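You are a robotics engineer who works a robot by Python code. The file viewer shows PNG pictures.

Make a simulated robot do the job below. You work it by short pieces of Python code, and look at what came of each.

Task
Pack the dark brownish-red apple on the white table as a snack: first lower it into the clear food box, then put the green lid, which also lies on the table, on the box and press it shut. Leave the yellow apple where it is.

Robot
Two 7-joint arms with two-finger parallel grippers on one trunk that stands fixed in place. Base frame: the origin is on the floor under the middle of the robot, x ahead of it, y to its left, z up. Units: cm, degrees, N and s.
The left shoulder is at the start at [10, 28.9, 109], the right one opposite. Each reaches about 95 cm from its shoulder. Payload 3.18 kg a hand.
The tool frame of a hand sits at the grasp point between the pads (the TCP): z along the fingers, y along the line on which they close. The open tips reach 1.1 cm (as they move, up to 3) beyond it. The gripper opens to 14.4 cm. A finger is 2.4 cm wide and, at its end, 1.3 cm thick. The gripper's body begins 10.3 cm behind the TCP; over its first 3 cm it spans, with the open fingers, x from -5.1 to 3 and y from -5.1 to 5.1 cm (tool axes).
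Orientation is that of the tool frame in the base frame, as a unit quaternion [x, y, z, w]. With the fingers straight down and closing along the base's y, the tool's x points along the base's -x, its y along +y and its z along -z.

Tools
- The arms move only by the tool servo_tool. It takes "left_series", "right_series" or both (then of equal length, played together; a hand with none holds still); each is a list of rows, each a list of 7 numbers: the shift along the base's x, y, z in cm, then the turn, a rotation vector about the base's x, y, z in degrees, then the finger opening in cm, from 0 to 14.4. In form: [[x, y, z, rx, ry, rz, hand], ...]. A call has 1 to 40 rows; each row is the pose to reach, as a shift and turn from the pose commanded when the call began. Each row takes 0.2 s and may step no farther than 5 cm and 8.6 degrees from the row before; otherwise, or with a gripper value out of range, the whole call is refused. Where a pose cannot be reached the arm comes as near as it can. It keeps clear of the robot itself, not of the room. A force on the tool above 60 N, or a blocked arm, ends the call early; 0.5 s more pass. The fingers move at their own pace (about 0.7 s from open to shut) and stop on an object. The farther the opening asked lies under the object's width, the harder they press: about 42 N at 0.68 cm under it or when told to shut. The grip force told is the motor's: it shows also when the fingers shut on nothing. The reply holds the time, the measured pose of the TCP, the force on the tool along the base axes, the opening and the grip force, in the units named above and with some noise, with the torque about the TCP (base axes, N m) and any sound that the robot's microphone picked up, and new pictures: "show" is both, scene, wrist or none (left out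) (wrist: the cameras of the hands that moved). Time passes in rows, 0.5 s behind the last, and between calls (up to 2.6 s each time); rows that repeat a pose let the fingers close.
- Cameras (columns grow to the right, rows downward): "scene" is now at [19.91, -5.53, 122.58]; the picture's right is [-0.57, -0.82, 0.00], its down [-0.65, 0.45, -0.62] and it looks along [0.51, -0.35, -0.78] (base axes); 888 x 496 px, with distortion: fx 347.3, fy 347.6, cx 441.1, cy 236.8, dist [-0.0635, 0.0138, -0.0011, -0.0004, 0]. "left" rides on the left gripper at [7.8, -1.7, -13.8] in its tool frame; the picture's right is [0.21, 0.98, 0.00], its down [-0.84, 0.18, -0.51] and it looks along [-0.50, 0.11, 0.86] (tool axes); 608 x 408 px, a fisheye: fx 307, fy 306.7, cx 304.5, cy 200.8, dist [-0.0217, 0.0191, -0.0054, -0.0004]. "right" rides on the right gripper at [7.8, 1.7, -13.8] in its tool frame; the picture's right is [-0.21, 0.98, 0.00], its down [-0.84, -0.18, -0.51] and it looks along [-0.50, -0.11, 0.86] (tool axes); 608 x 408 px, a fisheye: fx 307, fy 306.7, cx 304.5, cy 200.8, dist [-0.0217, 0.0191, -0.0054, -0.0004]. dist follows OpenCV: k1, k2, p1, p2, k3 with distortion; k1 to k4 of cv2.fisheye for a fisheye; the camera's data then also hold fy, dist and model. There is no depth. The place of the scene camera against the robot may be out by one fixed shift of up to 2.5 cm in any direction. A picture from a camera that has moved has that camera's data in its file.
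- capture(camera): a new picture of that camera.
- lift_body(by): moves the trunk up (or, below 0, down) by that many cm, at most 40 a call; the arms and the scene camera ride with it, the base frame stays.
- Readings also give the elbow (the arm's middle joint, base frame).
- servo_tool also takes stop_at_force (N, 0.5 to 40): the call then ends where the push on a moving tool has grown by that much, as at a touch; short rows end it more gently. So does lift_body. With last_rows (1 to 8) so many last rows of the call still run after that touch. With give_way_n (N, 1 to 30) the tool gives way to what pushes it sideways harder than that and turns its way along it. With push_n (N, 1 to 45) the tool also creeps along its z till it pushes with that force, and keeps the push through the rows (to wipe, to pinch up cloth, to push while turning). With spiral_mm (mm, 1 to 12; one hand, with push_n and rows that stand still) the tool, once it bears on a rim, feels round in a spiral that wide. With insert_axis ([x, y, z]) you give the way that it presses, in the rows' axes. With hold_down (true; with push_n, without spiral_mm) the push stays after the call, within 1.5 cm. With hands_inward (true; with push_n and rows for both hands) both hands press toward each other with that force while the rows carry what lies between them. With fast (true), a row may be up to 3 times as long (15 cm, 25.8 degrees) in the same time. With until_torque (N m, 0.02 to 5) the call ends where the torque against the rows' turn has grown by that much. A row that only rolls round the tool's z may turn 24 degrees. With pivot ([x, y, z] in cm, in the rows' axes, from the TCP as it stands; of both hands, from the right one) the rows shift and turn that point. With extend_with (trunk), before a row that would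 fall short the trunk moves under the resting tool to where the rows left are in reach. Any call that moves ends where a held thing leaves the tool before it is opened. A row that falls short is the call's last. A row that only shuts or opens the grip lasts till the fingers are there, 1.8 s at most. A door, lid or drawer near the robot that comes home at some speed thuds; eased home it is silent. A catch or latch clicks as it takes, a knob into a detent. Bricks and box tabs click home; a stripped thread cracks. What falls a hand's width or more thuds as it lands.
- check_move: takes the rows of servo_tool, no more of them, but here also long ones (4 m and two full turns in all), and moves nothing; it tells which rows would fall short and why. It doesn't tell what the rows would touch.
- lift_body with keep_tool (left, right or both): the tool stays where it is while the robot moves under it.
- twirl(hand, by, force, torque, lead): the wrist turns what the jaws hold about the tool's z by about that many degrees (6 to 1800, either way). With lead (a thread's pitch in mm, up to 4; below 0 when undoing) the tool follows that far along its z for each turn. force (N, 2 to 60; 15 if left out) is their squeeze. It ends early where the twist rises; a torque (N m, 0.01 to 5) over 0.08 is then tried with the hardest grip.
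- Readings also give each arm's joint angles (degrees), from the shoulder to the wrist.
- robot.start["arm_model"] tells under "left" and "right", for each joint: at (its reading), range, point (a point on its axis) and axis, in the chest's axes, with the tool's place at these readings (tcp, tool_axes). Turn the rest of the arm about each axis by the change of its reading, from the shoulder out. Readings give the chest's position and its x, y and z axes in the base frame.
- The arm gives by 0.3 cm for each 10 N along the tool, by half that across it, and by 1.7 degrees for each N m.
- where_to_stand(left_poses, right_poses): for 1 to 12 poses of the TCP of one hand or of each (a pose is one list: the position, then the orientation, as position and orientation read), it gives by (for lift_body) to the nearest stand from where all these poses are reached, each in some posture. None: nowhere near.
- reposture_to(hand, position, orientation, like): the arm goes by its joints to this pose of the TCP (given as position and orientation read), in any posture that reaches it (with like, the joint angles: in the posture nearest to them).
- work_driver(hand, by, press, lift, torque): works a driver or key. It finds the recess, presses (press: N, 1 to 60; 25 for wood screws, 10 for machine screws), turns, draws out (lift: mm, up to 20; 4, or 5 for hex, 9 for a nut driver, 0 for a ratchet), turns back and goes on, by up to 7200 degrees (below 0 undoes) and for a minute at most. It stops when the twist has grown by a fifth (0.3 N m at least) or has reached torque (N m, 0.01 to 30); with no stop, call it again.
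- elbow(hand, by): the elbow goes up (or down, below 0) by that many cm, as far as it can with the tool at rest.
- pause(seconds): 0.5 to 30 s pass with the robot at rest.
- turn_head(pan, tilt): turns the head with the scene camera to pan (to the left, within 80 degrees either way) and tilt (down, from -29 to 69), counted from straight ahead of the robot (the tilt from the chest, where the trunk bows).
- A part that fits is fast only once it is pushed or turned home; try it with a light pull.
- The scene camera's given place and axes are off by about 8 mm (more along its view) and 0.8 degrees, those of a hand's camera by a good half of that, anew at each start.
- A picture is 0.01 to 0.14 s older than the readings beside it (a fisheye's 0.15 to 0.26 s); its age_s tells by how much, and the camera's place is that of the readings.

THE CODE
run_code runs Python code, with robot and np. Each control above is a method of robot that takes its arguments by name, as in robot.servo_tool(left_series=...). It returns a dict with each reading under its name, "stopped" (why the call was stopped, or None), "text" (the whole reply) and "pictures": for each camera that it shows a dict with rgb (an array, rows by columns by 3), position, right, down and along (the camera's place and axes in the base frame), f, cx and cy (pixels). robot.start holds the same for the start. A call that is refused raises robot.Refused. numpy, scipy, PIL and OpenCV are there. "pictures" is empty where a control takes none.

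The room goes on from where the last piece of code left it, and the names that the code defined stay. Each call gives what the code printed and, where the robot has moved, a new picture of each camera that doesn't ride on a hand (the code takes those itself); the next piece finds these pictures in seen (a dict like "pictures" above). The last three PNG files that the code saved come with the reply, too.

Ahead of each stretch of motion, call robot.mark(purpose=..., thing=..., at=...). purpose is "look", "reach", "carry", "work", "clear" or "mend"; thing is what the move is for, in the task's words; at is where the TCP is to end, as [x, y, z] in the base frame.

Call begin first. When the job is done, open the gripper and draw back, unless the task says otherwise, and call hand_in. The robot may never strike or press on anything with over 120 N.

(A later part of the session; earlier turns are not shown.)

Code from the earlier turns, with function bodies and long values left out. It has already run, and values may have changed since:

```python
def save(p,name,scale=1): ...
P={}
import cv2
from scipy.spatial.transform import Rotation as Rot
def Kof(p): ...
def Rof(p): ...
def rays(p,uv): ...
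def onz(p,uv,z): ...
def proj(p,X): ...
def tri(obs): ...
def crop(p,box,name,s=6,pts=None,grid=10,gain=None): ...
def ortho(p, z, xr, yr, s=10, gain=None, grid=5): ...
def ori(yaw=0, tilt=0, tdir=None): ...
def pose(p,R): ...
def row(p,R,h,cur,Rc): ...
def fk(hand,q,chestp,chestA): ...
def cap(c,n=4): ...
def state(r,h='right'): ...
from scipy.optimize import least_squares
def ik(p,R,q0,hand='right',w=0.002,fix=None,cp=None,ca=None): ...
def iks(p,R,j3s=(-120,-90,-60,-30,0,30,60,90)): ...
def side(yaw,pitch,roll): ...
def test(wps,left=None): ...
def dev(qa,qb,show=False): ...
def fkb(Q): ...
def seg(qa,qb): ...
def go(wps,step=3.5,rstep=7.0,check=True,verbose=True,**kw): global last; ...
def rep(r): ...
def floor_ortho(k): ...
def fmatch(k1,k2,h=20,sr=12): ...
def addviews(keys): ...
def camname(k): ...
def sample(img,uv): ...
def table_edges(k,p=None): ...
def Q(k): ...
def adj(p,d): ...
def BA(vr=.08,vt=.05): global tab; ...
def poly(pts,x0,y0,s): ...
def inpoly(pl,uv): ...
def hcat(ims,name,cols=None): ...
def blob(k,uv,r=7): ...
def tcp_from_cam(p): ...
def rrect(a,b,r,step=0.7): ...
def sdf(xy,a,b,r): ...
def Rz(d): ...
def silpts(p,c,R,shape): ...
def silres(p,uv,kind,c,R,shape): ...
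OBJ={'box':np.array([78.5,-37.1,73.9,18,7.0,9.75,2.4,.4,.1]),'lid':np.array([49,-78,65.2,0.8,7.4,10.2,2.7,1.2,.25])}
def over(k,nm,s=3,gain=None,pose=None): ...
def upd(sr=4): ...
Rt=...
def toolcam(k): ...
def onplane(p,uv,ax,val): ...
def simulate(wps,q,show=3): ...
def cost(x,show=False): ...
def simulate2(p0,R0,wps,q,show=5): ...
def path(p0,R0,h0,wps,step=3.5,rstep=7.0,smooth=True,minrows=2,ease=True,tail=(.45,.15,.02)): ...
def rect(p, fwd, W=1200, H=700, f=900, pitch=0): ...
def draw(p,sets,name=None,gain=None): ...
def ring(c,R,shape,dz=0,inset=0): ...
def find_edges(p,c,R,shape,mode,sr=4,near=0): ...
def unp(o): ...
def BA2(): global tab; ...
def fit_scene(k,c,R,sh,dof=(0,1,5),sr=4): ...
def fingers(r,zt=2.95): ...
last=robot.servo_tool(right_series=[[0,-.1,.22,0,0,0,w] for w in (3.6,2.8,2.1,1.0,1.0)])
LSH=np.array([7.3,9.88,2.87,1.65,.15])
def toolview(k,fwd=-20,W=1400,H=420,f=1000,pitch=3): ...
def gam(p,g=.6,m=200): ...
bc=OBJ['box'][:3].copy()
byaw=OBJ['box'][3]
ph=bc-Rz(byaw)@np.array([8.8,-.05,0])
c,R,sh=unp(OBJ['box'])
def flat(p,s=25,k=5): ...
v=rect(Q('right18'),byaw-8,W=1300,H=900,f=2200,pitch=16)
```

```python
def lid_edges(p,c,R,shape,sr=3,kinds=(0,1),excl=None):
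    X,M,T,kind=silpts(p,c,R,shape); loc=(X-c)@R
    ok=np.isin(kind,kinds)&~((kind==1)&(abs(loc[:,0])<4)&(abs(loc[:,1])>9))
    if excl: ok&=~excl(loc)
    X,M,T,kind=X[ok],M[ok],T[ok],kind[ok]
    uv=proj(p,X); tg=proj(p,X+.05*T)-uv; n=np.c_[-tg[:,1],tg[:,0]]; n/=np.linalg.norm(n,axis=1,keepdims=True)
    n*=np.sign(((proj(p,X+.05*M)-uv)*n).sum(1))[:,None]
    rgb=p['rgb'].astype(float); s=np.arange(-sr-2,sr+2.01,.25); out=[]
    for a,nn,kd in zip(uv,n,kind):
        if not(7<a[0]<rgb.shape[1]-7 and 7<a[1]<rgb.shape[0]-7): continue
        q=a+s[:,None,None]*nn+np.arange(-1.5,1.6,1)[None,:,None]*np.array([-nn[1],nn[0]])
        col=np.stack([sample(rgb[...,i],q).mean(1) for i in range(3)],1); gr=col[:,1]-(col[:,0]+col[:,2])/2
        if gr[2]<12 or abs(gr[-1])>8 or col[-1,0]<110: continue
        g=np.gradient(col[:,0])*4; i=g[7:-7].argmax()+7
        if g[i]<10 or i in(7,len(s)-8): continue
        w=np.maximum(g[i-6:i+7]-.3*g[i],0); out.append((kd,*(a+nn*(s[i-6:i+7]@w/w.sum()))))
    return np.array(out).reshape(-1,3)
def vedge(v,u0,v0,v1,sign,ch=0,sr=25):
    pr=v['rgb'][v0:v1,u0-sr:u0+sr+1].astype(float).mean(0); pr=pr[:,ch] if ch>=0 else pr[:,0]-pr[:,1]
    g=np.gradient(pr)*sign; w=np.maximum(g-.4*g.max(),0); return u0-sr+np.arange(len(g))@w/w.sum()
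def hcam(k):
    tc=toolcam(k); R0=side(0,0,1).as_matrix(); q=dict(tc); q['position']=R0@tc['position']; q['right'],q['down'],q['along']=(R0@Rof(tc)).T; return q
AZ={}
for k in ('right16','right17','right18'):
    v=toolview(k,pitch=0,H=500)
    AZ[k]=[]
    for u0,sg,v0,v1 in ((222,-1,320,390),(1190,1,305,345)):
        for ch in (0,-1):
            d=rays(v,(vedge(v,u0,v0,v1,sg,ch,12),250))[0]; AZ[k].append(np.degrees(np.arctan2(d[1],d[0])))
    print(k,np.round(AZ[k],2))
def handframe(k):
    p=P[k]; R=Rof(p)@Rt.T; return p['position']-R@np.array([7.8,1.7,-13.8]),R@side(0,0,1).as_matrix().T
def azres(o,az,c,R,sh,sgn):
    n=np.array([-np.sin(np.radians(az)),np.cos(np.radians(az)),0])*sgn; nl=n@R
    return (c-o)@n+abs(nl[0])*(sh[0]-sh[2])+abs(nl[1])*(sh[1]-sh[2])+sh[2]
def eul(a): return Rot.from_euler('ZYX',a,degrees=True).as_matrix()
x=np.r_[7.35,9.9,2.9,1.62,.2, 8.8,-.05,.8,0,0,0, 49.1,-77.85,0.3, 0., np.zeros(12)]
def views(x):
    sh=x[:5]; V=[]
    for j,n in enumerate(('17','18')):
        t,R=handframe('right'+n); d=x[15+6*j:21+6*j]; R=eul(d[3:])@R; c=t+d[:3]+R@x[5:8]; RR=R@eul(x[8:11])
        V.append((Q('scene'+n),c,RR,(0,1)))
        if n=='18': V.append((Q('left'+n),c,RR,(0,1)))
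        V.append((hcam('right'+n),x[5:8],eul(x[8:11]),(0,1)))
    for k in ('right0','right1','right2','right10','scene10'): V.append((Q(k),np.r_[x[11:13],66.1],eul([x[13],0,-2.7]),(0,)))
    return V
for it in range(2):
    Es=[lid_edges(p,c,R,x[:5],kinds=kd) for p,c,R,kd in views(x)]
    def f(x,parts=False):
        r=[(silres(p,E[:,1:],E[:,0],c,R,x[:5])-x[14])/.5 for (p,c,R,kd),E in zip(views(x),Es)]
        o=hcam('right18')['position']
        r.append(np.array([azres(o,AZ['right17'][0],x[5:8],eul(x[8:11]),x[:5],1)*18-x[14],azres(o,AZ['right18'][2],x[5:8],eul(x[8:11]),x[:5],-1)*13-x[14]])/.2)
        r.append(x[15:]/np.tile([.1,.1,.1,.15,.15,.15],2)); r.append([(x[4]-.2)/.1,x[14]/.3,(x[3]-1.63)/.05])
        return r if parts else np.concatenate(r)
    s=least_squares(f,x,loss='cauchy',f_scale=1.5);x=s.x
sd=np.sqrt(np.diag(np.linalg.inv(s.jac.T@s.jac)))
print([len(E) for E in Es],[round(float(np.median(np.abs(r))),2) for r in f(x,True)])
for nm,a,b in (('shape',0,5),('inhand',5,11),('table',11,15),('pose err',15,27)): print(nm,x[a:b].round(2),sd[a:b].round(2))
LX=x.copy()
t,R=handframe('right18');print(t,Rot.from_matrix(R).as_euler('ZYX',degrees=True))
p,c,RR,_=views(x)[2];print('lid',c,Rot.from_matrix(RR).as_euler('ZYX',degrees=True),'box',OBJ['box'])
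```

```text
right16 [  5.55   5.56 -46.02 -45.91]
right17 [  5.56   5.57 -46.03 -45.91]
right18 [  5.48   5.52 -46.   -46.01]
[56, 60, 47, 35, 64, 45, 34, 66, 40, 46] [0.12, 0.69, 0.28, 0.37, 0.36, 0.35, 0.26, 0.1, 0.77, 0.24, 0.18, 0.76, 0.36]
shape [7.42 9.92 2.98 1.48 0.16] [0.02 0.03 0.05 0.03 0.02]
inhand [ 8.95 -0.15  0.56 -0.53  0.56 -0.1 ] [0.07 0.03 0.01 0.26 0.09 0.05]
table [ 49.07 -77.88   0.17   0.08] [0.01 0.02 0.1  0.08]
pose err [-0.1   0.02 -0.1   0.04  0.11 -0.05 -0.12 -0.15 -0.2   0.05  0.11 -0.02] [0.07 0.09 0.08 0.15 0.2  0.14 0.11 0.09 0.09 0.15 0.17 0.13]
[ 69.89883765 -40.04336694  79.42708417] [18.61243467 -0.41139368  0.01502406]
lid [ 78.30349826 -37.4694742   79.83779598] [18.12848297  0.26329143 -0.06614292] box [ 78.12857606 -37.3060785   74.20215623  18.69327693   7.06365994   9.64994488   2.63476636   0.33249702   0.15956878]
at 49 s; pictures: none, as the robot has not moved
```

```python
LSH=LX[:5]
def fit_lid(p,c,R,dof=(0,1,5),sr=3,kinds=(0,1)):
    x=np.zeros(6)
    for it in range(3):
        E=lid_edges(p,c+x[:3],Rot.from_rotvec(np.radians(x[3:])).as_matrix()@R,LSH,sr,kinds)
        def f(y):
            z=np.zeros(6);z[list(dof)]=y; return silres(p,E[:,1:],E[:,0],c+z[:3],Rot.from_rotvec(np.radians(z[3:])).as_matrix()@R,LSH)-.08
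        s=least_squares(f,x[list(dof)],loss='cauchy',f_scale=.5); x[list(dof)]=s.x
    return x.round(2),len(E),np.median(abs(s.fun)).round(2)
for n,cam in (('16','scene'),('17','scene'),('18','scene'),('18','left')):
    t,R=handframe('right'+n); print(n,cam,Rot.from_matrix(R).as_euler('ZYX',degrees=True).round(2),fit_lid(Q(cam+n),t+R@LX[5:8],R@eul([0,LX[9],LX[10]])))
def fit_box(p,dof=(0,1,5),sr=2.5,near=0):
    c,R,sh=unp(OBJ['box']); E=find_edges(p,c,R,sh,'box',sr,near)
    def f(y):
        z=np.zeros(6);z[list(dof)]=y; return silres(p,E[:,1:],E[:,0],c+z[:3],Rot.from_rotvec(np.radians(z[3:])).as_matrix()@R,sh)
    s=least_squares(f,np.zeros(len(dof)),loss='cauchy',f_scale=.4); return s.x.round(2),len(E),np.median(abs(s.fun)).round(2)
for k in ('scene10','scene15','scene16','scene17','left10'): print(k,fit_box(Q(k)))
def profile(p,c,R,side_,span,z=0,ch=2):
    # brightness across a straight rim side, in the rim's plane
    s=np.arange(-1.2,1.2,.02); out=[]
    for t0,t1 in span:
        t=np.arange(t0,t1,.05); S_,T_=np.meshgrid(s,t)
        X=np.stack([T_,side_*(9.65+S_),0*S_+z],-1).reshape(-1,3)@R.T+c
        I=sample(p['rgb'][...,2].astype(float)-p['rgb'][...,0]*.6,proj(p,X)).reshape(S_.shape).mean(0); g=-np.gradient(I); g[(s<-.45)|(s>.45)]=0
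        w=np.maximum(g-.4*g.max(),0); out.append(round(float(s@w/w.sum()),3))
    return out
c,R,sh=unp(OBJ['box']);print(profile(Q('right18'),c,R,1,[(-4.4,-3),(-3,-1.5),(-1.5,0),(1.5,3),(3,4.4)],z=0))
t,Rh=handframe('right18');print('box in hand',((c-t)@Rh).round(2))
```

```text
16 scene [ 0.23  0.32 -2.77] (array([-0.08,  0.07,  0.  ,  0.  ,  0.  , -0.22]), 56, np.float64(0.06))
17 scene [ 1.43  0.38 -0.26] (array([-0.18,  0.2 ,  0.  ,  0.  ,  0.  , -0.19]), 56, np.float64(0.07))
18 scene [18.61 -0.41  0.02] (array([-0.35,  0.  ,  0.  ,  0.  ,  0.  ,  0.26]), 47, np.float64(0.07))
18 left [18.61 -0.41  0.02] (array([-0.5 ,  0.18,  0.  ,  0.  ,  0.  ,  0.39]), 35, np.float64(0.08))
scene10 (array([-0.02, -0.09, -0.1 ]), 41, np.float64(0.06))
scene15 (array([-0.03, -0.06, -0.08]), 41, np.float64(0.05))
scene16 (array([-0.02, -0.07, -0.06]), 41, np.float64(0.05))
scene17 (array([-0.02, -0.08, -0.06]), 41, np.float64(0.05))
left10 (array([-0.01,  0.02,  0.01]), 32, np.float64(0.06))
[-0.145, -0.12, -0.107, -0.111, -0.106]
box in hand [ 8.64 -0.03 -5.29]
at 49 s; pictures: none, as the robot has not moved
```

```python
HL=np.array([8.88,-.11,-.92]); HR=eul([0.1,0.5,-0.1]); BR=Rz(byaw)
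def rel(dx,dy,dz,dpitch=0,dyaw=0,droll=0,h=1.0,n=(.15,.4,.65,.85,.97,1,1),piv=HL,**kw):
    global last
    p,R,w=state(last); Rh=R.as_matrix()@side(0,0,1).as_matrix().T; a=Rh@piv
    rv=BR@np.array([droll,dpitch,dyaw],float); d=BR@np.array([dx,dy,dz],float); rows=[]
    for i,t in enumerate(n):
        rows.append([float(v) for v in np.r_[d*t+a-Rot.from_rotvec(np.radians(rv*t)).apply(a),rv*t,h if np.isscalar(h) else h[i]]])
    last=robot.servo_tool(right_series=rows,**kw); rep(last)
t,Rh=handframe('right18'); BH=t+Rh@np.array([8.87,-.145,-5.29]); print(BH)
rel(0.1,0,-2.7,8.35)
def look(n,lid=True):
    for c in ('right','scene','left'): P[c+n]=cap(c,10)
    v=rect(Q('right'+n),byaw-21,W=1500,H=620,f=1300,pitch=12); sh=OBJ['box'][4:]
    t,Rh=handframe('right'+n); c=t+Rh@HL; R=Rh@HR
    if lid: print('lid in box frame',((c-BH)@BR).round(2),Rot.from_matrix(BR.T@R).as_euler('ZYX',degrees=True).round(2))
    hcat([draw(v,[],gain=(20,210)),draw(v,[('blue',ring(BH,BR,sh)),('cyan',ring(BH,BR,sh,-.5))]+([('yellow',ring(c,R,LSH))] if lid else []),gain=(20,210))],'a.png',1)
    crop(P['scene'+n],(340,90,500,220),'b.png',5);crop(P['left'+n],(30,170,190,300),'c.png',5)
look('19')
```

```text
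[ 78.38654528 -37.33642536  74.2008703 ]
{'stopped': None, 'clock': 50.5, 'position': [70.17, -39.96, 77.97], 'orientation': [0.441, 0.614, 0.533, 0.38], 'wrist_force': [0.7, 0.5, -0.5], 'ft_torque': [-0.06, 0.05, 0.02], 'opening': 1.63, 'finger_force': 33.5, 'joint angles': [51.9, 69.7, -70.8, 100.7, 100.5, 26.3, 47.2], 'elbow': [20.4, -61.98, 97.37], "right joints allow a turn about the tool's z of": [190.0, -220.0], 'chest position': [8.02, -0.09, 109.44]}
["right joints allow a turn about the tool's z of: [190.0, -220.0]"]
lid in box frame [0.04 0.07 1.63] [0.11 8.76 0.2 ]
at 51 s; pictures: scene, a.png, b.png, c.png
```

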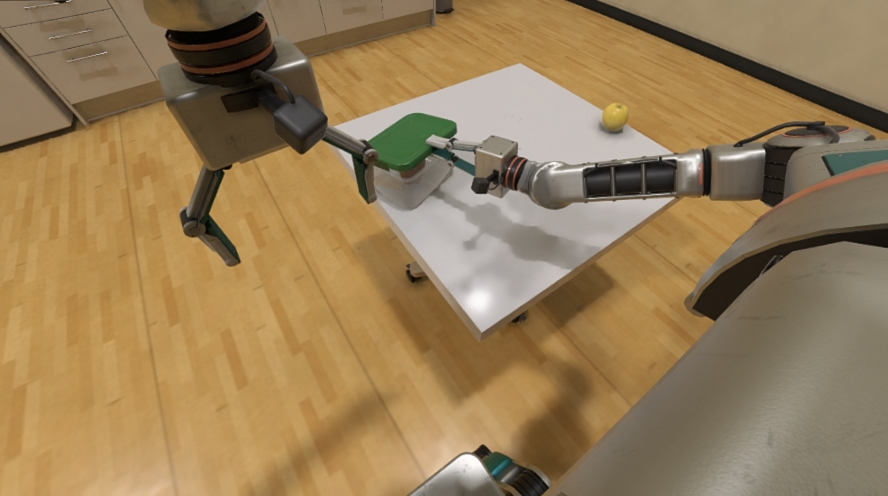

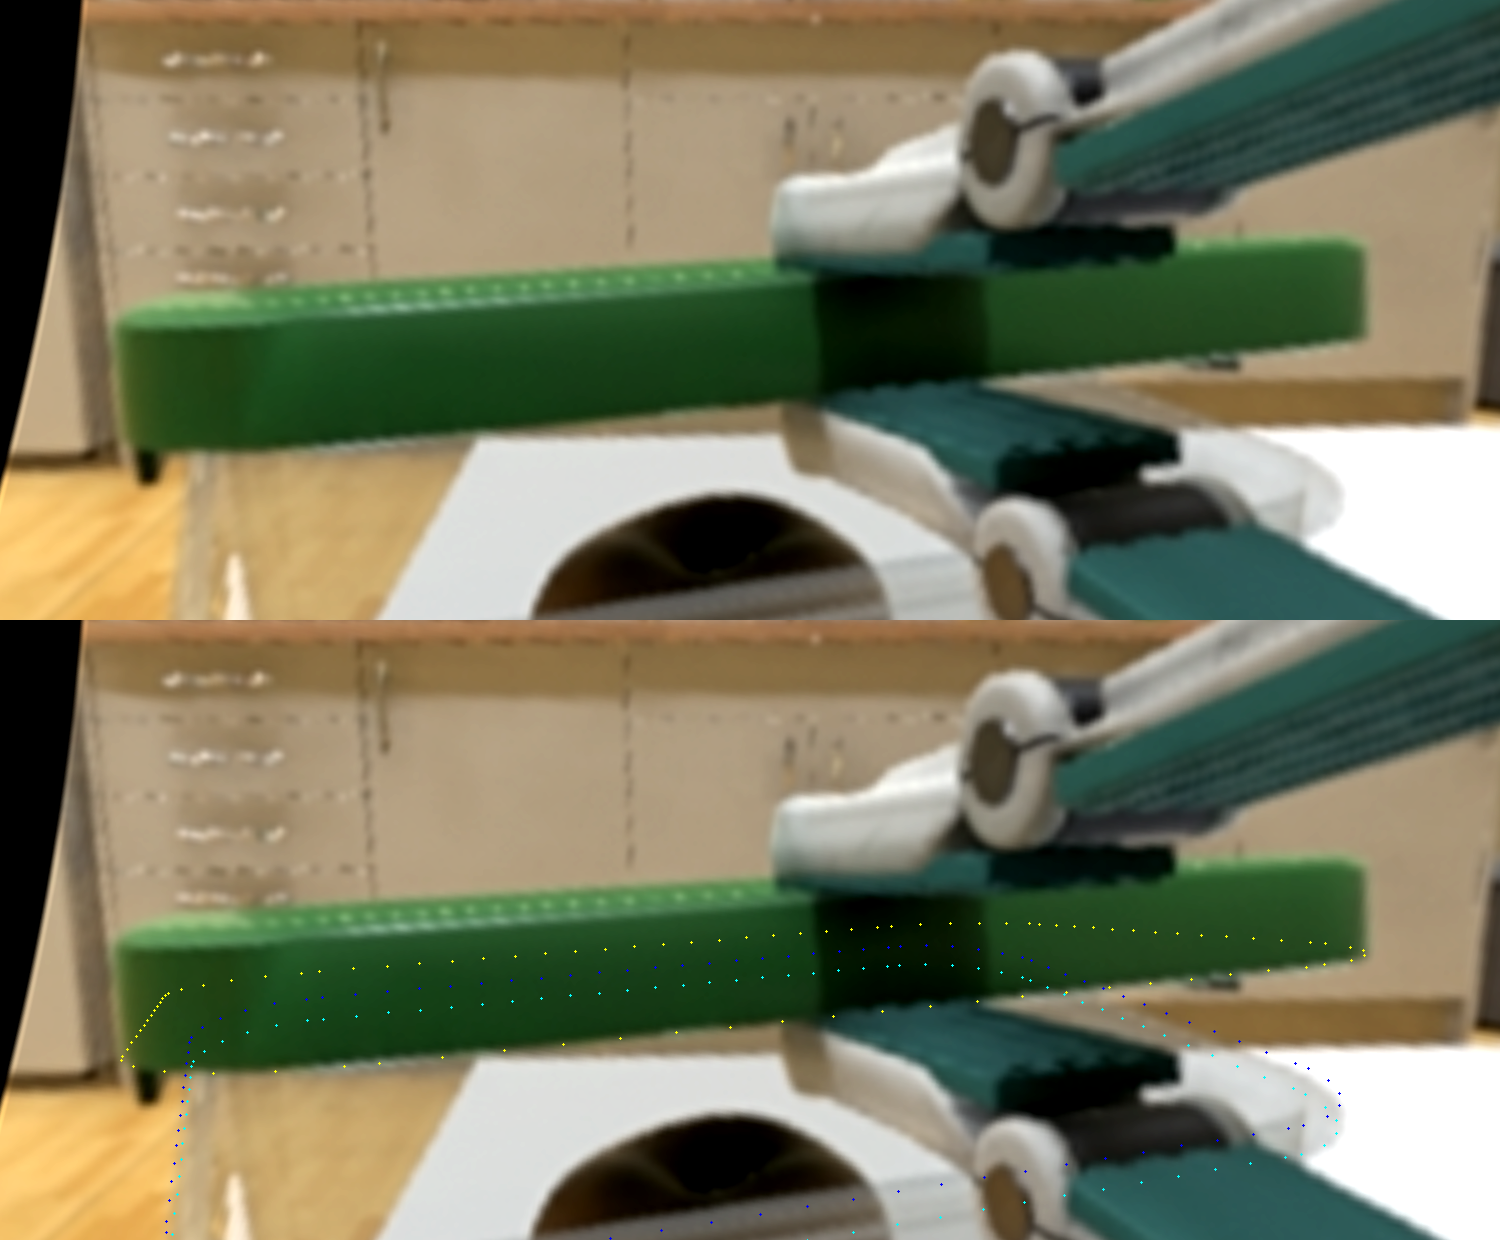

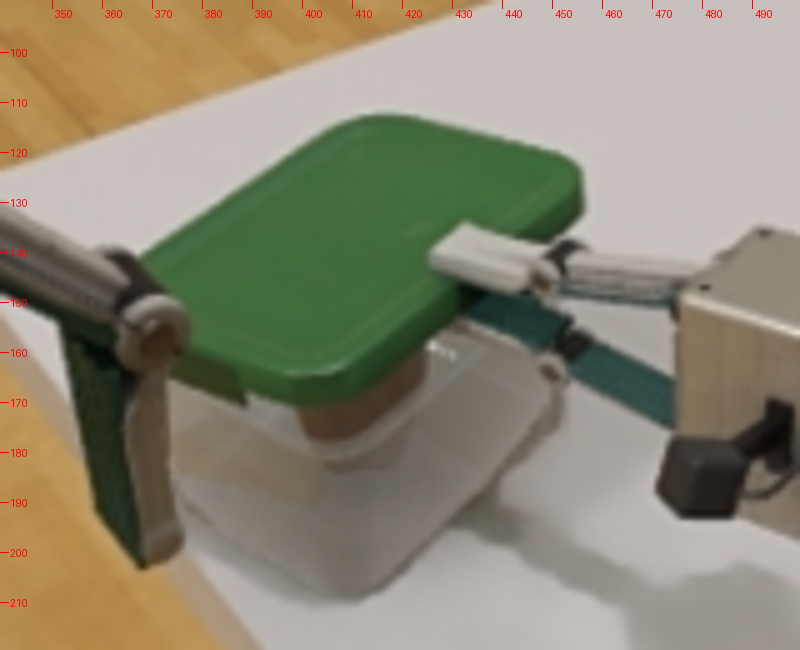

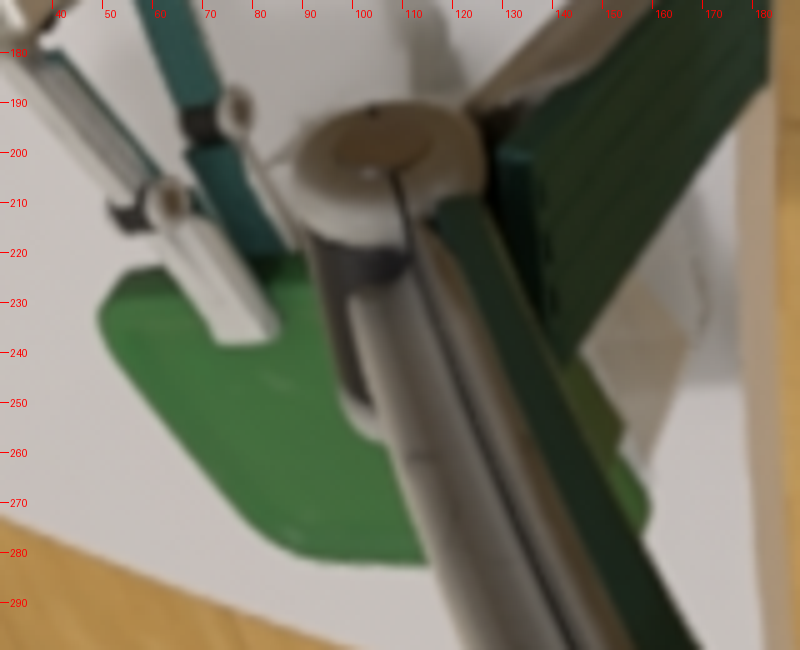

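```python
def report(n):
    p=Q('right'+n); t,Rh=handframe('right'+n); c=t+Rh@HL; R=Rh@HR
    print('rim left edge offs',profile(p,BH,BR,1,[(-4.4,-3),(-3,-1.5),(-1.5,0),(0,1.5)]))
    for cam,b in (('scene',np.array([78.11,-37.38,74.2])),('left',np.array([78.12,-37.29,74.2]))):
        c0=c+R@[0,0,LSH[3]]-BH+b; x,nn,e=fit_lid(Q(cam+n),c0,R); print(cam,'lid-box',((c-BH+x[:3])@BR).round(2),'dyaw',x[5],nn,e)
report('19')
v=rect(Q('right19'),byaw-44,W=700,H=700,f=3500,pitch=15); v2=rect(Q('right19'),byaw+1,W=700,H=1000,f=3000,pitch=21)
t,Rh=handframe('right19'); c=t+Rh@HL; R=Rh@HR; sh=OBJ['box'][4:]
hcat([draw(w,[('blue',ring(BH,BR,sh)),('red',ring(BH,BR,sh,-.5)),('yellow',ring(c,R,LSH))],gain=g) for w,g in ((v2,(30,190)),(v,(100,230)))],'a.png')
p=Q('right19');E=find_edges(p,BH-[0,0,.1],BR,np.r_[sh[:3],.3,.01],'box',3,1)
for e in E:
    X=(onz(p,e[1:],74.0)[0]-BH)@BR
    if X[1]<-8: print(X.round(1),e[0],(silres(p,e[None,1:],e[:1],BH-[0,0,.1],BR,np.r_[sh[:3],.3,.01])*24/307).round(2))
```

```text
rim left edge offs [-0.053, -0.058, -0.058, -0.055]
scene lid-box [0.06 0.07 1.63] dyaw 0.12 53 0.1
left lid-box [0.04 0.1  1.63] dyaw -0.23 42 0.1
[-5.8 -9.3 -0.2] 0.0 [-0.03]
[-5.3 -9.5 -0.2] 0.0 [-0.05]
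[-4.6 -9.8 -0.2] 0.0 [-0.03]
[-4.2 -9.8 -0.2] 0.0 [-0.01]
[-7.  -8.2 -0.2] 1.0 [0.08]
at 51 s; pictures: a.png
```

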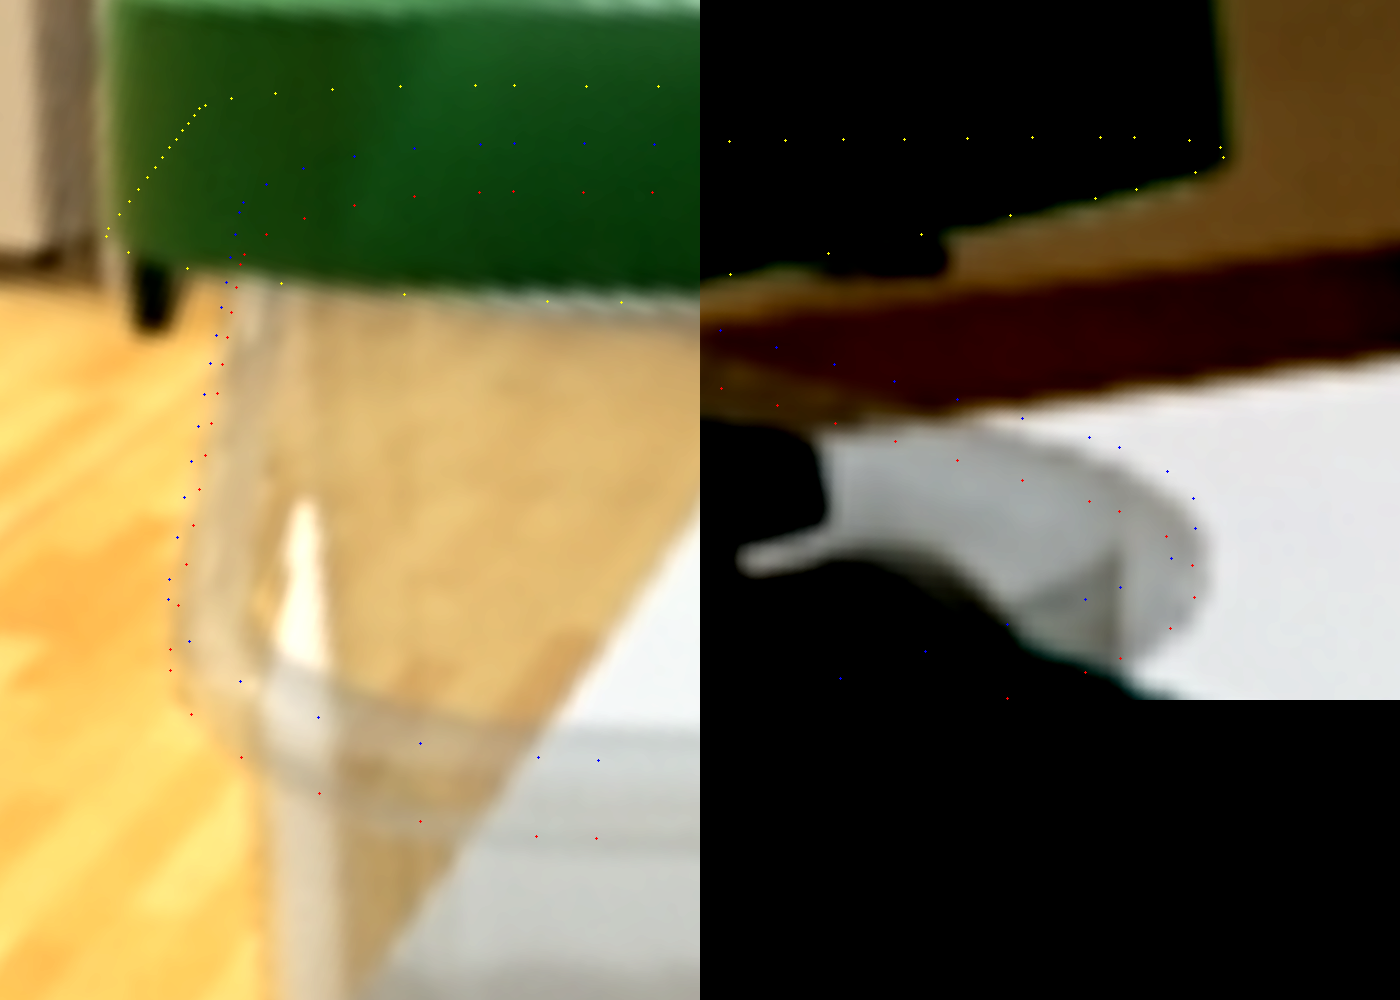

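```python
def brows(lst): return [[float(v) for v in np.r_[BR@np.array(r[:3],float),0,0,0,r[3]]] for r in lst]
last=robot.servo_tool(right_series=brows([(.04,-.06,-.08,1),(.06,-.1,-.18,1)]+[(.06,-.1,-z,1) for z in (.32,.46,.6,.74,.88,1.0,1.1,1.17,1.2,1.2)]),stop_at_force=3); rep(last)
look('20');report('20')
```

```text
{'stopped': "stopped in row 12 (right hand): the force on the tool changed by as much as was asked; the commanded pose now lies on the row's line, as far along as the tool got", 'clock': 53.5, 'position': [70.24, -40.07, 76.9], 'orientation': [0.443, 0.609, 0.538, 0.38], 'wrist_force': [0.6, -0.4, 0.3], 'ft_torque': [0.08, -0.05, 0.0], 'opening': 1.63, 'finger_force': 33.9, 'joint angles': [50.7, 68.4, -70.5, 98.8, 96.3, 27.3, 50.5], 'elbow': [20.35, -61.46, 96.57], "right joints allow a turn about the tool's z of": [120.0, -220.0], 'chest position': [8.01, -0.08, 109.44]}
["right joints allow a turn about the tool's z of: [120.0, -220.0]", "stopped in row 12 (right hand): the force on the tool changed by as much as was asked; the commanded pose now lies on the row's line, as far along as the tool got"]
lid in box frame [0.03 0.02 0.72] [0.1  8.23 0.71]
rim left edge offs [0.03, 0.009, -0.016, 0.232]
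scene lid-box [0.09 0.12 0.72] dyaw -0.08 57 0.15
left lid-box [-0.04  0.28  0.72] dyaw 0.47 42 0.24
at 53 s; pictures: scene, a.png, b.png, c.png
```

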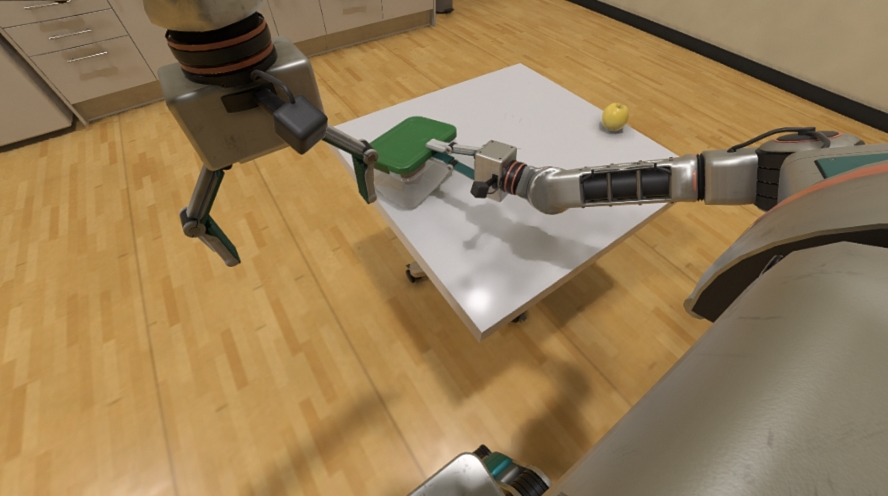

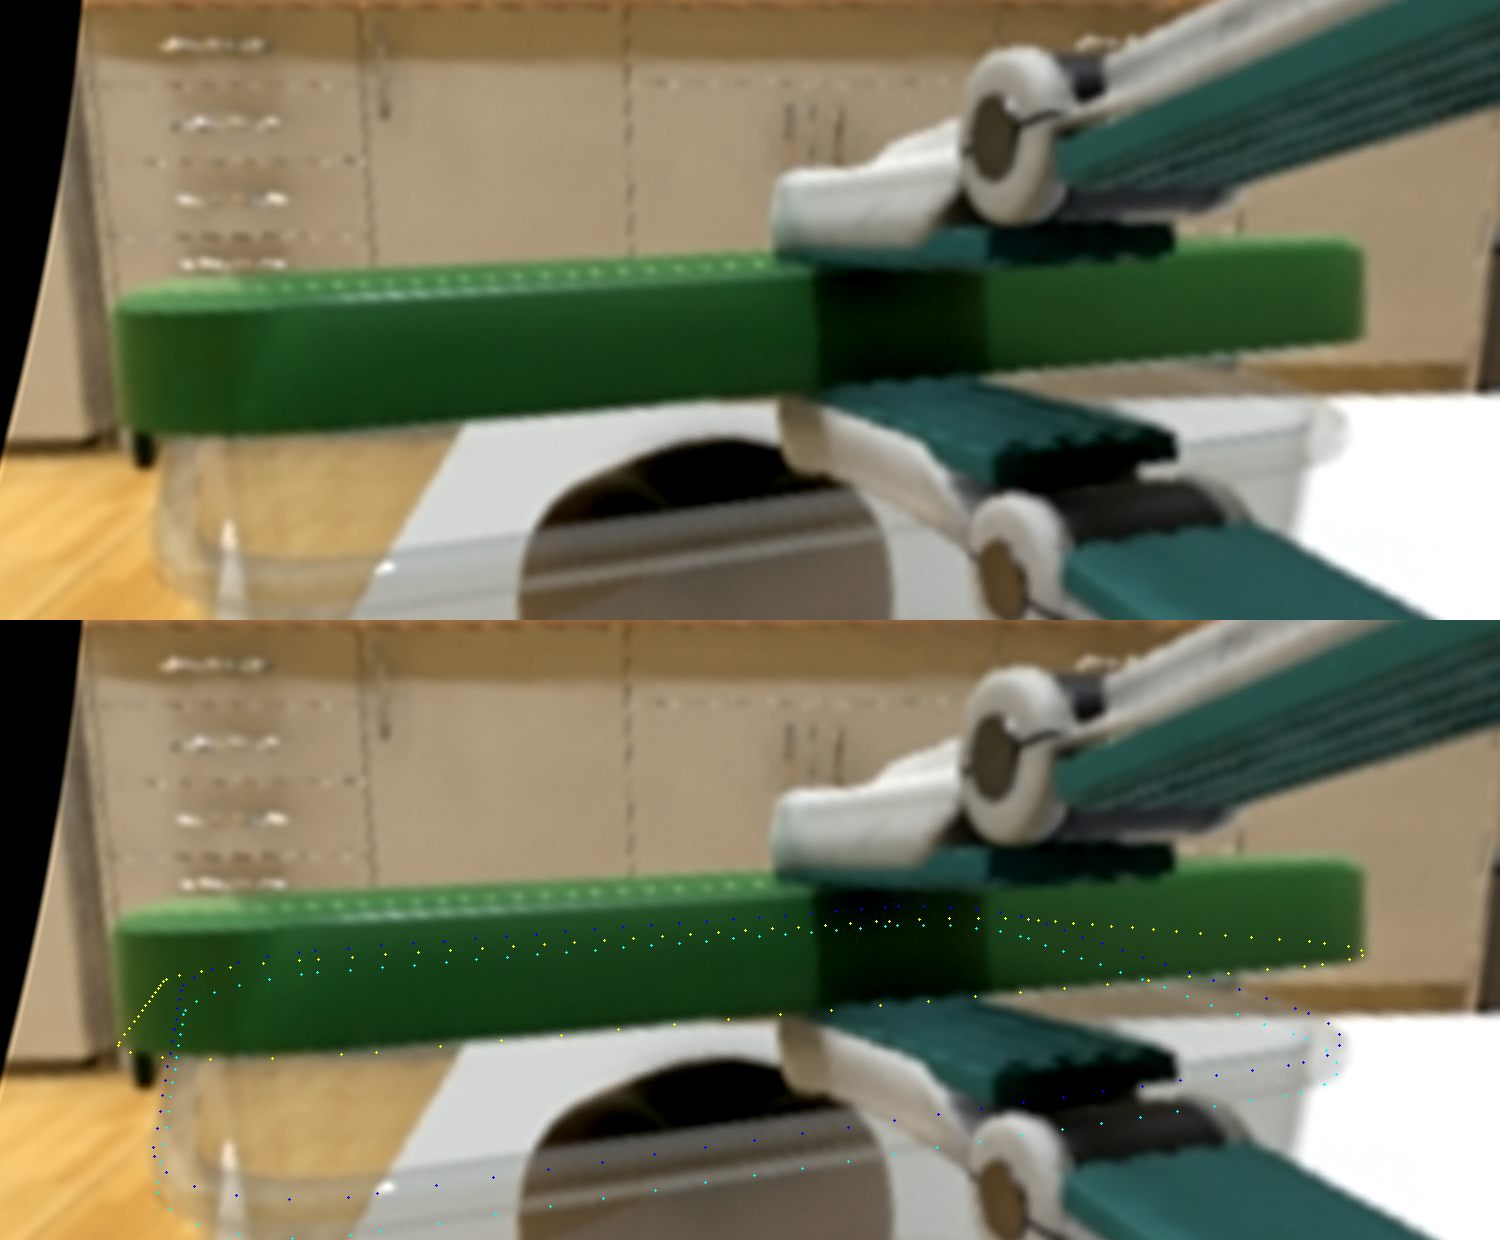

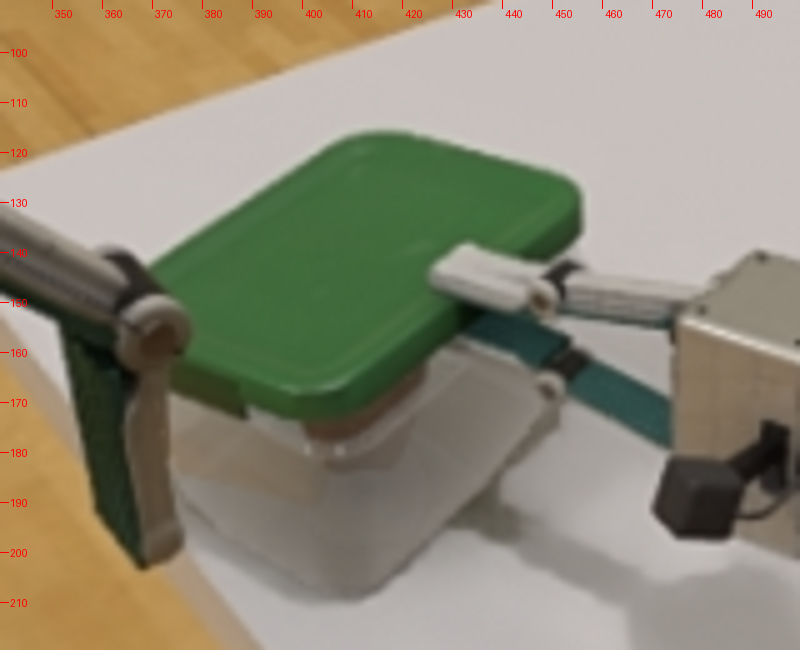

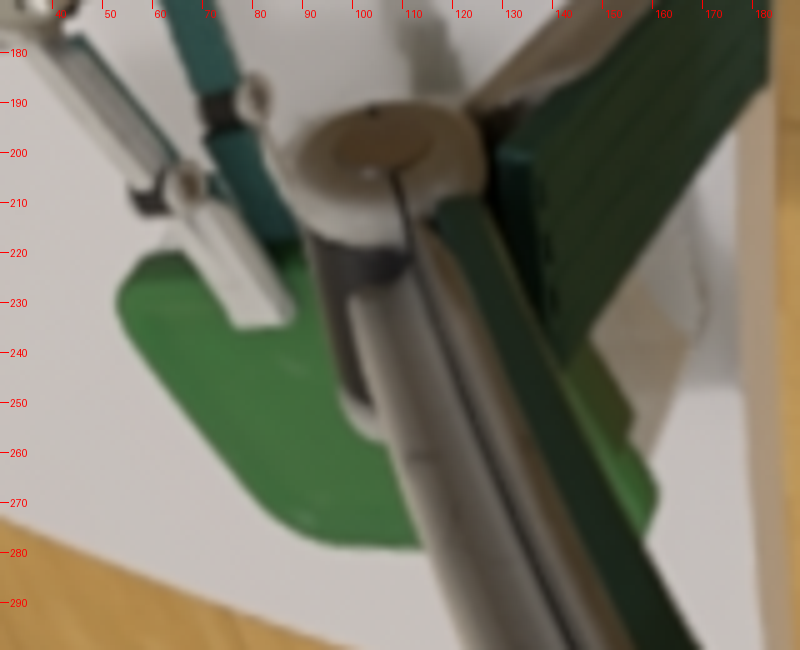

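```python
last=robot.pause(seconds=0.6); rep(last)
look('21');report('21')
def zoom(n,name='b.png',lid=True):
    v=rect(Q('right'+n),byaw-42,W=800,H=700,f=3500,pitch=12); v2=rect(Q('right'+n),byaw+1,W=700,H=700,f=3000,pitch=19)
    t,Rh=handframe('right'+n); c=t+Rh@HL; R=Rh@HR; sh=OBJ['box'][4:]
    hcat([draw(w,[('blue',ring(BH,BR,sh)),('red',ring(BH,BR,sh,-.5))]+([('yellow',ring(c,R,LSH))] if lid else []),gain=g) for w,g in ((v2,(30,190)),(v,(40,230)))],name)
zoom('21')
```

```text
{'stopped': None, 'clock': 54.1, 'position': [70.25, -40.08, 76.92], 'orientation': [0.443, 0.609, 0.537, 0.38], 'wrist_force': [-1.0, 0.7, -0.2], 'mean force': [0.44, 0.35, -0.21], 'ft_torque': [0.05, 0.02, -0.02], 'opening': 1.63, 'finger_force': 34.6, 'joint angles': [50.8, 68.4, -70.5, 98.8, 96.3, 27.2, 50.5], 'elbow': [20.35, -61.46, 96.57], 'chest position': [8.02, -0.09, 109.44]}
lid in box frame [0.03 0.02 0.73] [0.13 8.26 0.66]
rim left edge offs [0.025, 0.004, -0.032, 0.282]
scene lid-box [0.1  0.09 0.73] dyaw -0.1 56 0.14
left lid-box [-0.06  0.26  0.73] dyaw 0.4 42 0.21
at 54 s; pictures: scene, a.png, c.png, b.png
```

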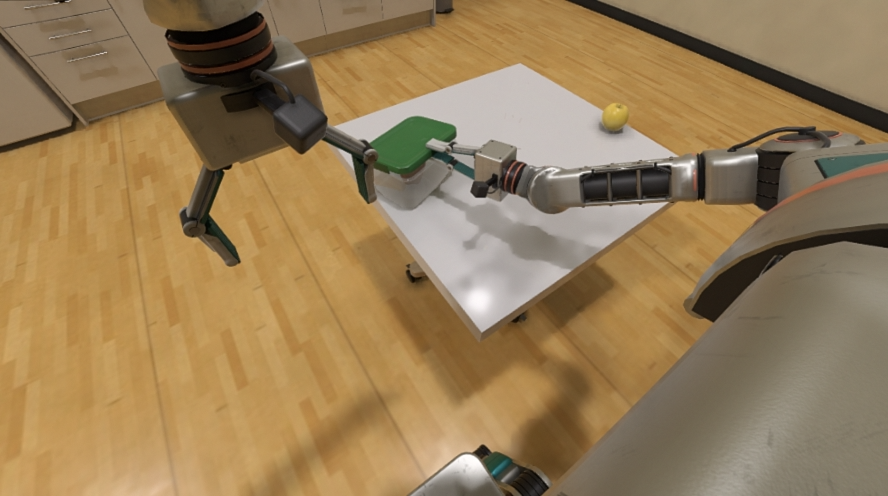

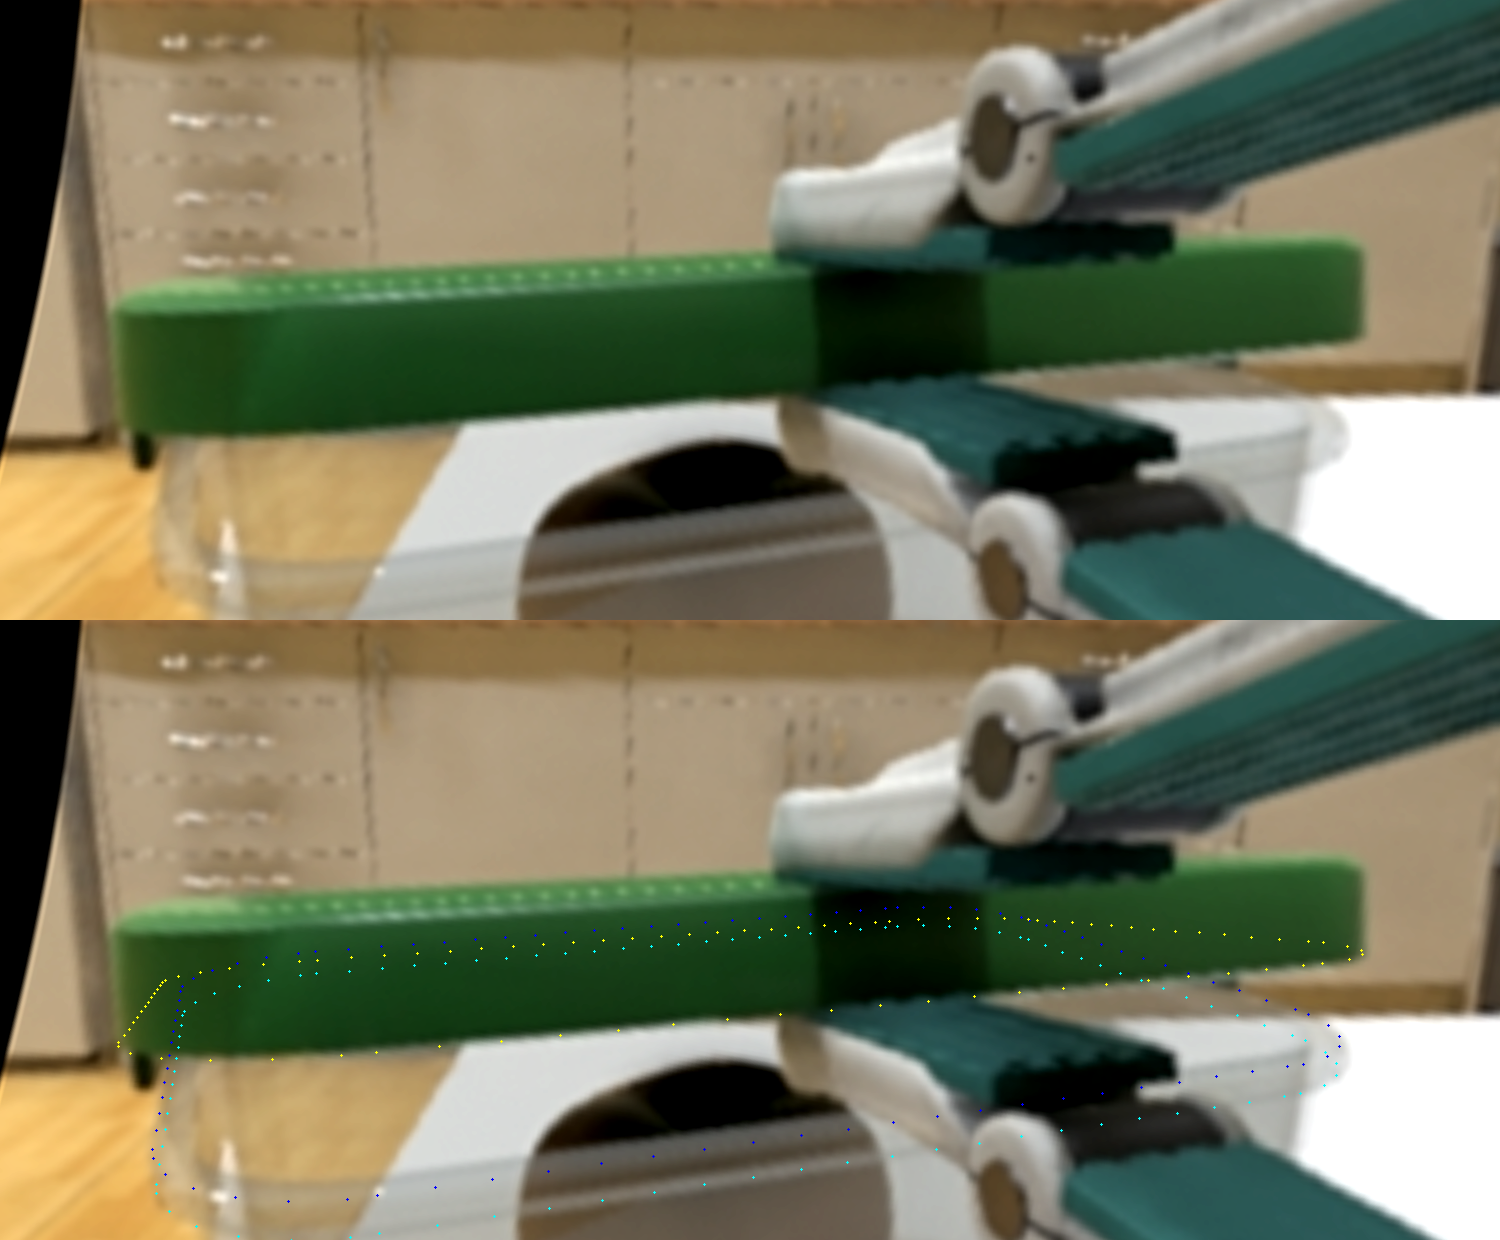

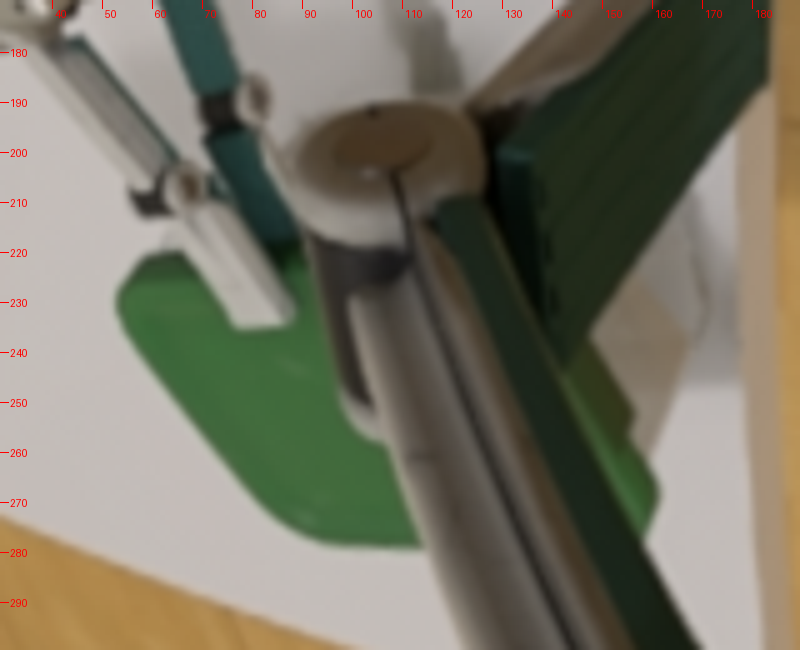

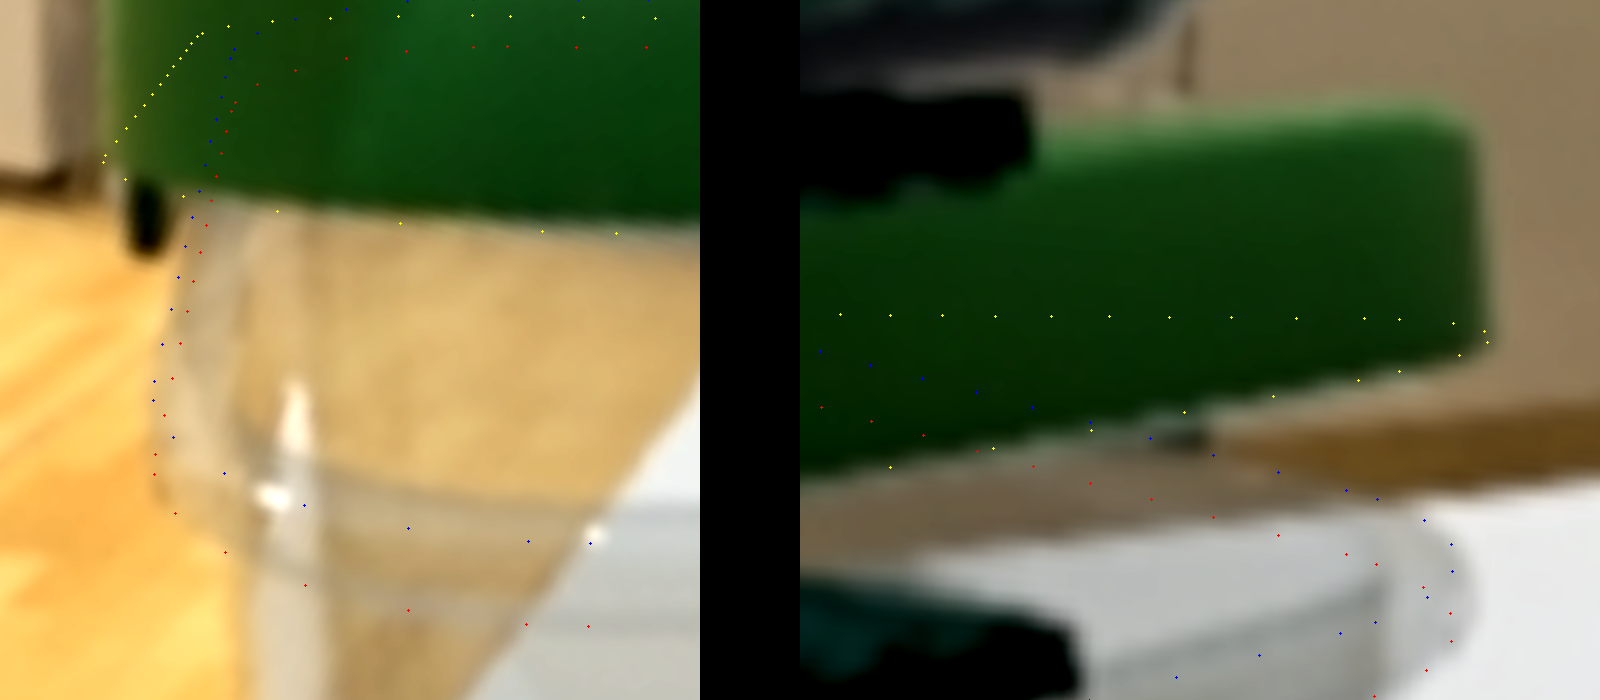

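```python
def shift(a,b,box,sr=4):
    x0,y0,x1,y1=box; A=cv2.resize(a['rgb'][y0:y1,x0:x1].astype(np.float32).mean(2),None,fx=6,fy=6,interpolation=cv2.INTER_CUBIC); B=cv2.resize(b['rgb'][y0-sr:y1+sr,x0-sr:x1+sr].astype(np.float32).mean(2),None,fx=6,fy=6,interpolation=cv2.INTER_CUBIC)
    r=cv2.matchTemplate(B,A,cv2.TM_CCOEFF_NORMED); i,j=np.unravel_index(r.argmax(),r.shape)
    i=min(max(i,1),r.shape[0]-2);j=min(max(j,1),r.shape[1]-2)
    di=.5*(r[i-1,j]-r[i+1,j])/(r[i-1,j]-2*r[i,j]+r[i+1,j]);dj=.5*(r[i,j-1]-r[i,j+1])/(r[i,j-1]-2*r[i,j]+r[i,j+1])
    return np.array([(j+dj)/6-sr,(i+di)/6-sr,r.max()]).round(2)
for n in ('18','19','21'):
    print(n,'scene: table corner',shift(P['scene17'],P['scene'+n],(505,55,535,78)),shift(P['scene17'],P['scene'+n],(468,318,495,345)),'box foot',shift(P['scene18'],P['scene'+n],(392,196,425,214)),'apple',shift(P['scene18'],P['scene'+n],(398,177,422,187)),
      'left: box foot',shift(P['left18'],P['left'+n],(162,215,174,245)),'caster',shift(P['left18'],P['left'+n],(190,135,215,165)))
    print(P['scene'+n]['position'],P['scene'+n]['along'],P['left'+n]['position'],P['left'+n]['along'])
# hand camera: relative pose from background + table + box features
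va={n:rect(Q('right'+n),byaw-25,W=1100,H=1300,f=600,pitch=8) for n in ('18','19','21')}
hcat([draw(va[n],[]).resize((660,780)) for n in ('19','21')],'a.png')
for n in ('18','19','21'):
    t,Rh=handframe('right'+n); c=t+Rh@HL; R=Rh@HR; c0=c+R@[0,0,LSH[3]]-BH
    bs={'scene':np.array([78.11,-37.38,74.2]),'left':np.array([78.12,-37.29,74.2])}
    ps={cam:dict(Q(cam+'18'),rgb=P[cam+n]['rgb']) for cam in bs}
    Es={cam:lid_edges(ps[cam],c0+bs[cam],R,LSH) for cam in bs}
    f=lambda z: np.concatenate([(silres(ps[cam],Es[cam][:,1:],Es[cam][:,0],c0+bs[cam]+BR@z[:3],Rot.from_rotvec(np.radians(BR@z[3:])).as_matrix()@R,LSH)-.08)/.2 for cam in bs])
    s=least_squares(f,np.zeros(6),loss='cauchy',f_scale=2); sd=np.sqrt(np.diag(np.linalg.inv(s.jac.T@s.jac)))
    print(n,((c-BH)@BR+s.x[:3]).round(2),(Rot.from_matrix(BR.T@R).as_euler('ZYX',degrees=True)[::-1]+s.x[3:]).round(2),sd.round(2))
```

```text
18 scene: table corner [-0.02  0.    1.  ] [-0.03 -0.    1.  ] box foot [-0. -0.  1.] apple [-0. -0.  1.] left: box foot [0.02 0.04 1.  ] caster [0. 0. 1.]
[ 19.98  -5.53 122.5 ] [ 0.51   -0.3526 -0.7846] [ 40.94  -9.05 109.74] [ 0.4948  0.1068 -0.8624]
19 scene: table corner [-0.06  0.02  1.  ] [-0.04 -0.    1.  ] box foot [-0.09  0.05  1.  ] apple [-0.18  0.1   0.99] left: box foot [ 0.25 -0.31  0.98] caster [0.06 0.05 1.  ]
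[ 19.99  -5.54 122.5 ] [ 0.51   -0.3526 -0.7846] [ 40.94  -9.06 109.74] [ 0.4949  0.1068 -0.8624]
21 scene: table corner [-0.04  0.01  1.  ] [-0.04  0.    1.  ] box foot [-0.13 -0.13  1.  ] apple [-0.18  0.03  0.95] left: box foot [ 0.28 -0.32  0.98] caster [0.1  0.05 1.  ]
[ 19.98  -5.54 122.5 ] [ 0.51   -0.3526 -0.7846] [ 40.94  -9.06 109.75] [ 0.4949  0.1068 -0.8623]
18 [ 0.   -0.    4.31] [ 0.11  0.5  -0.26] [0.05 0.07 0.05 0.11 0.14 0.2 ]
19 [ 0.16 -0.04  1.52] [ 0.15  8.94 -0.07] [0.04 0.05 0.05 0.11 0.09 0.18]
21 [ 0.32 -0.14  0.48] [0.93 8.5  0.01] [0.05 0.06 0.05 0.12 0.1  0.21]
at 54 s; pictures: a.png
```

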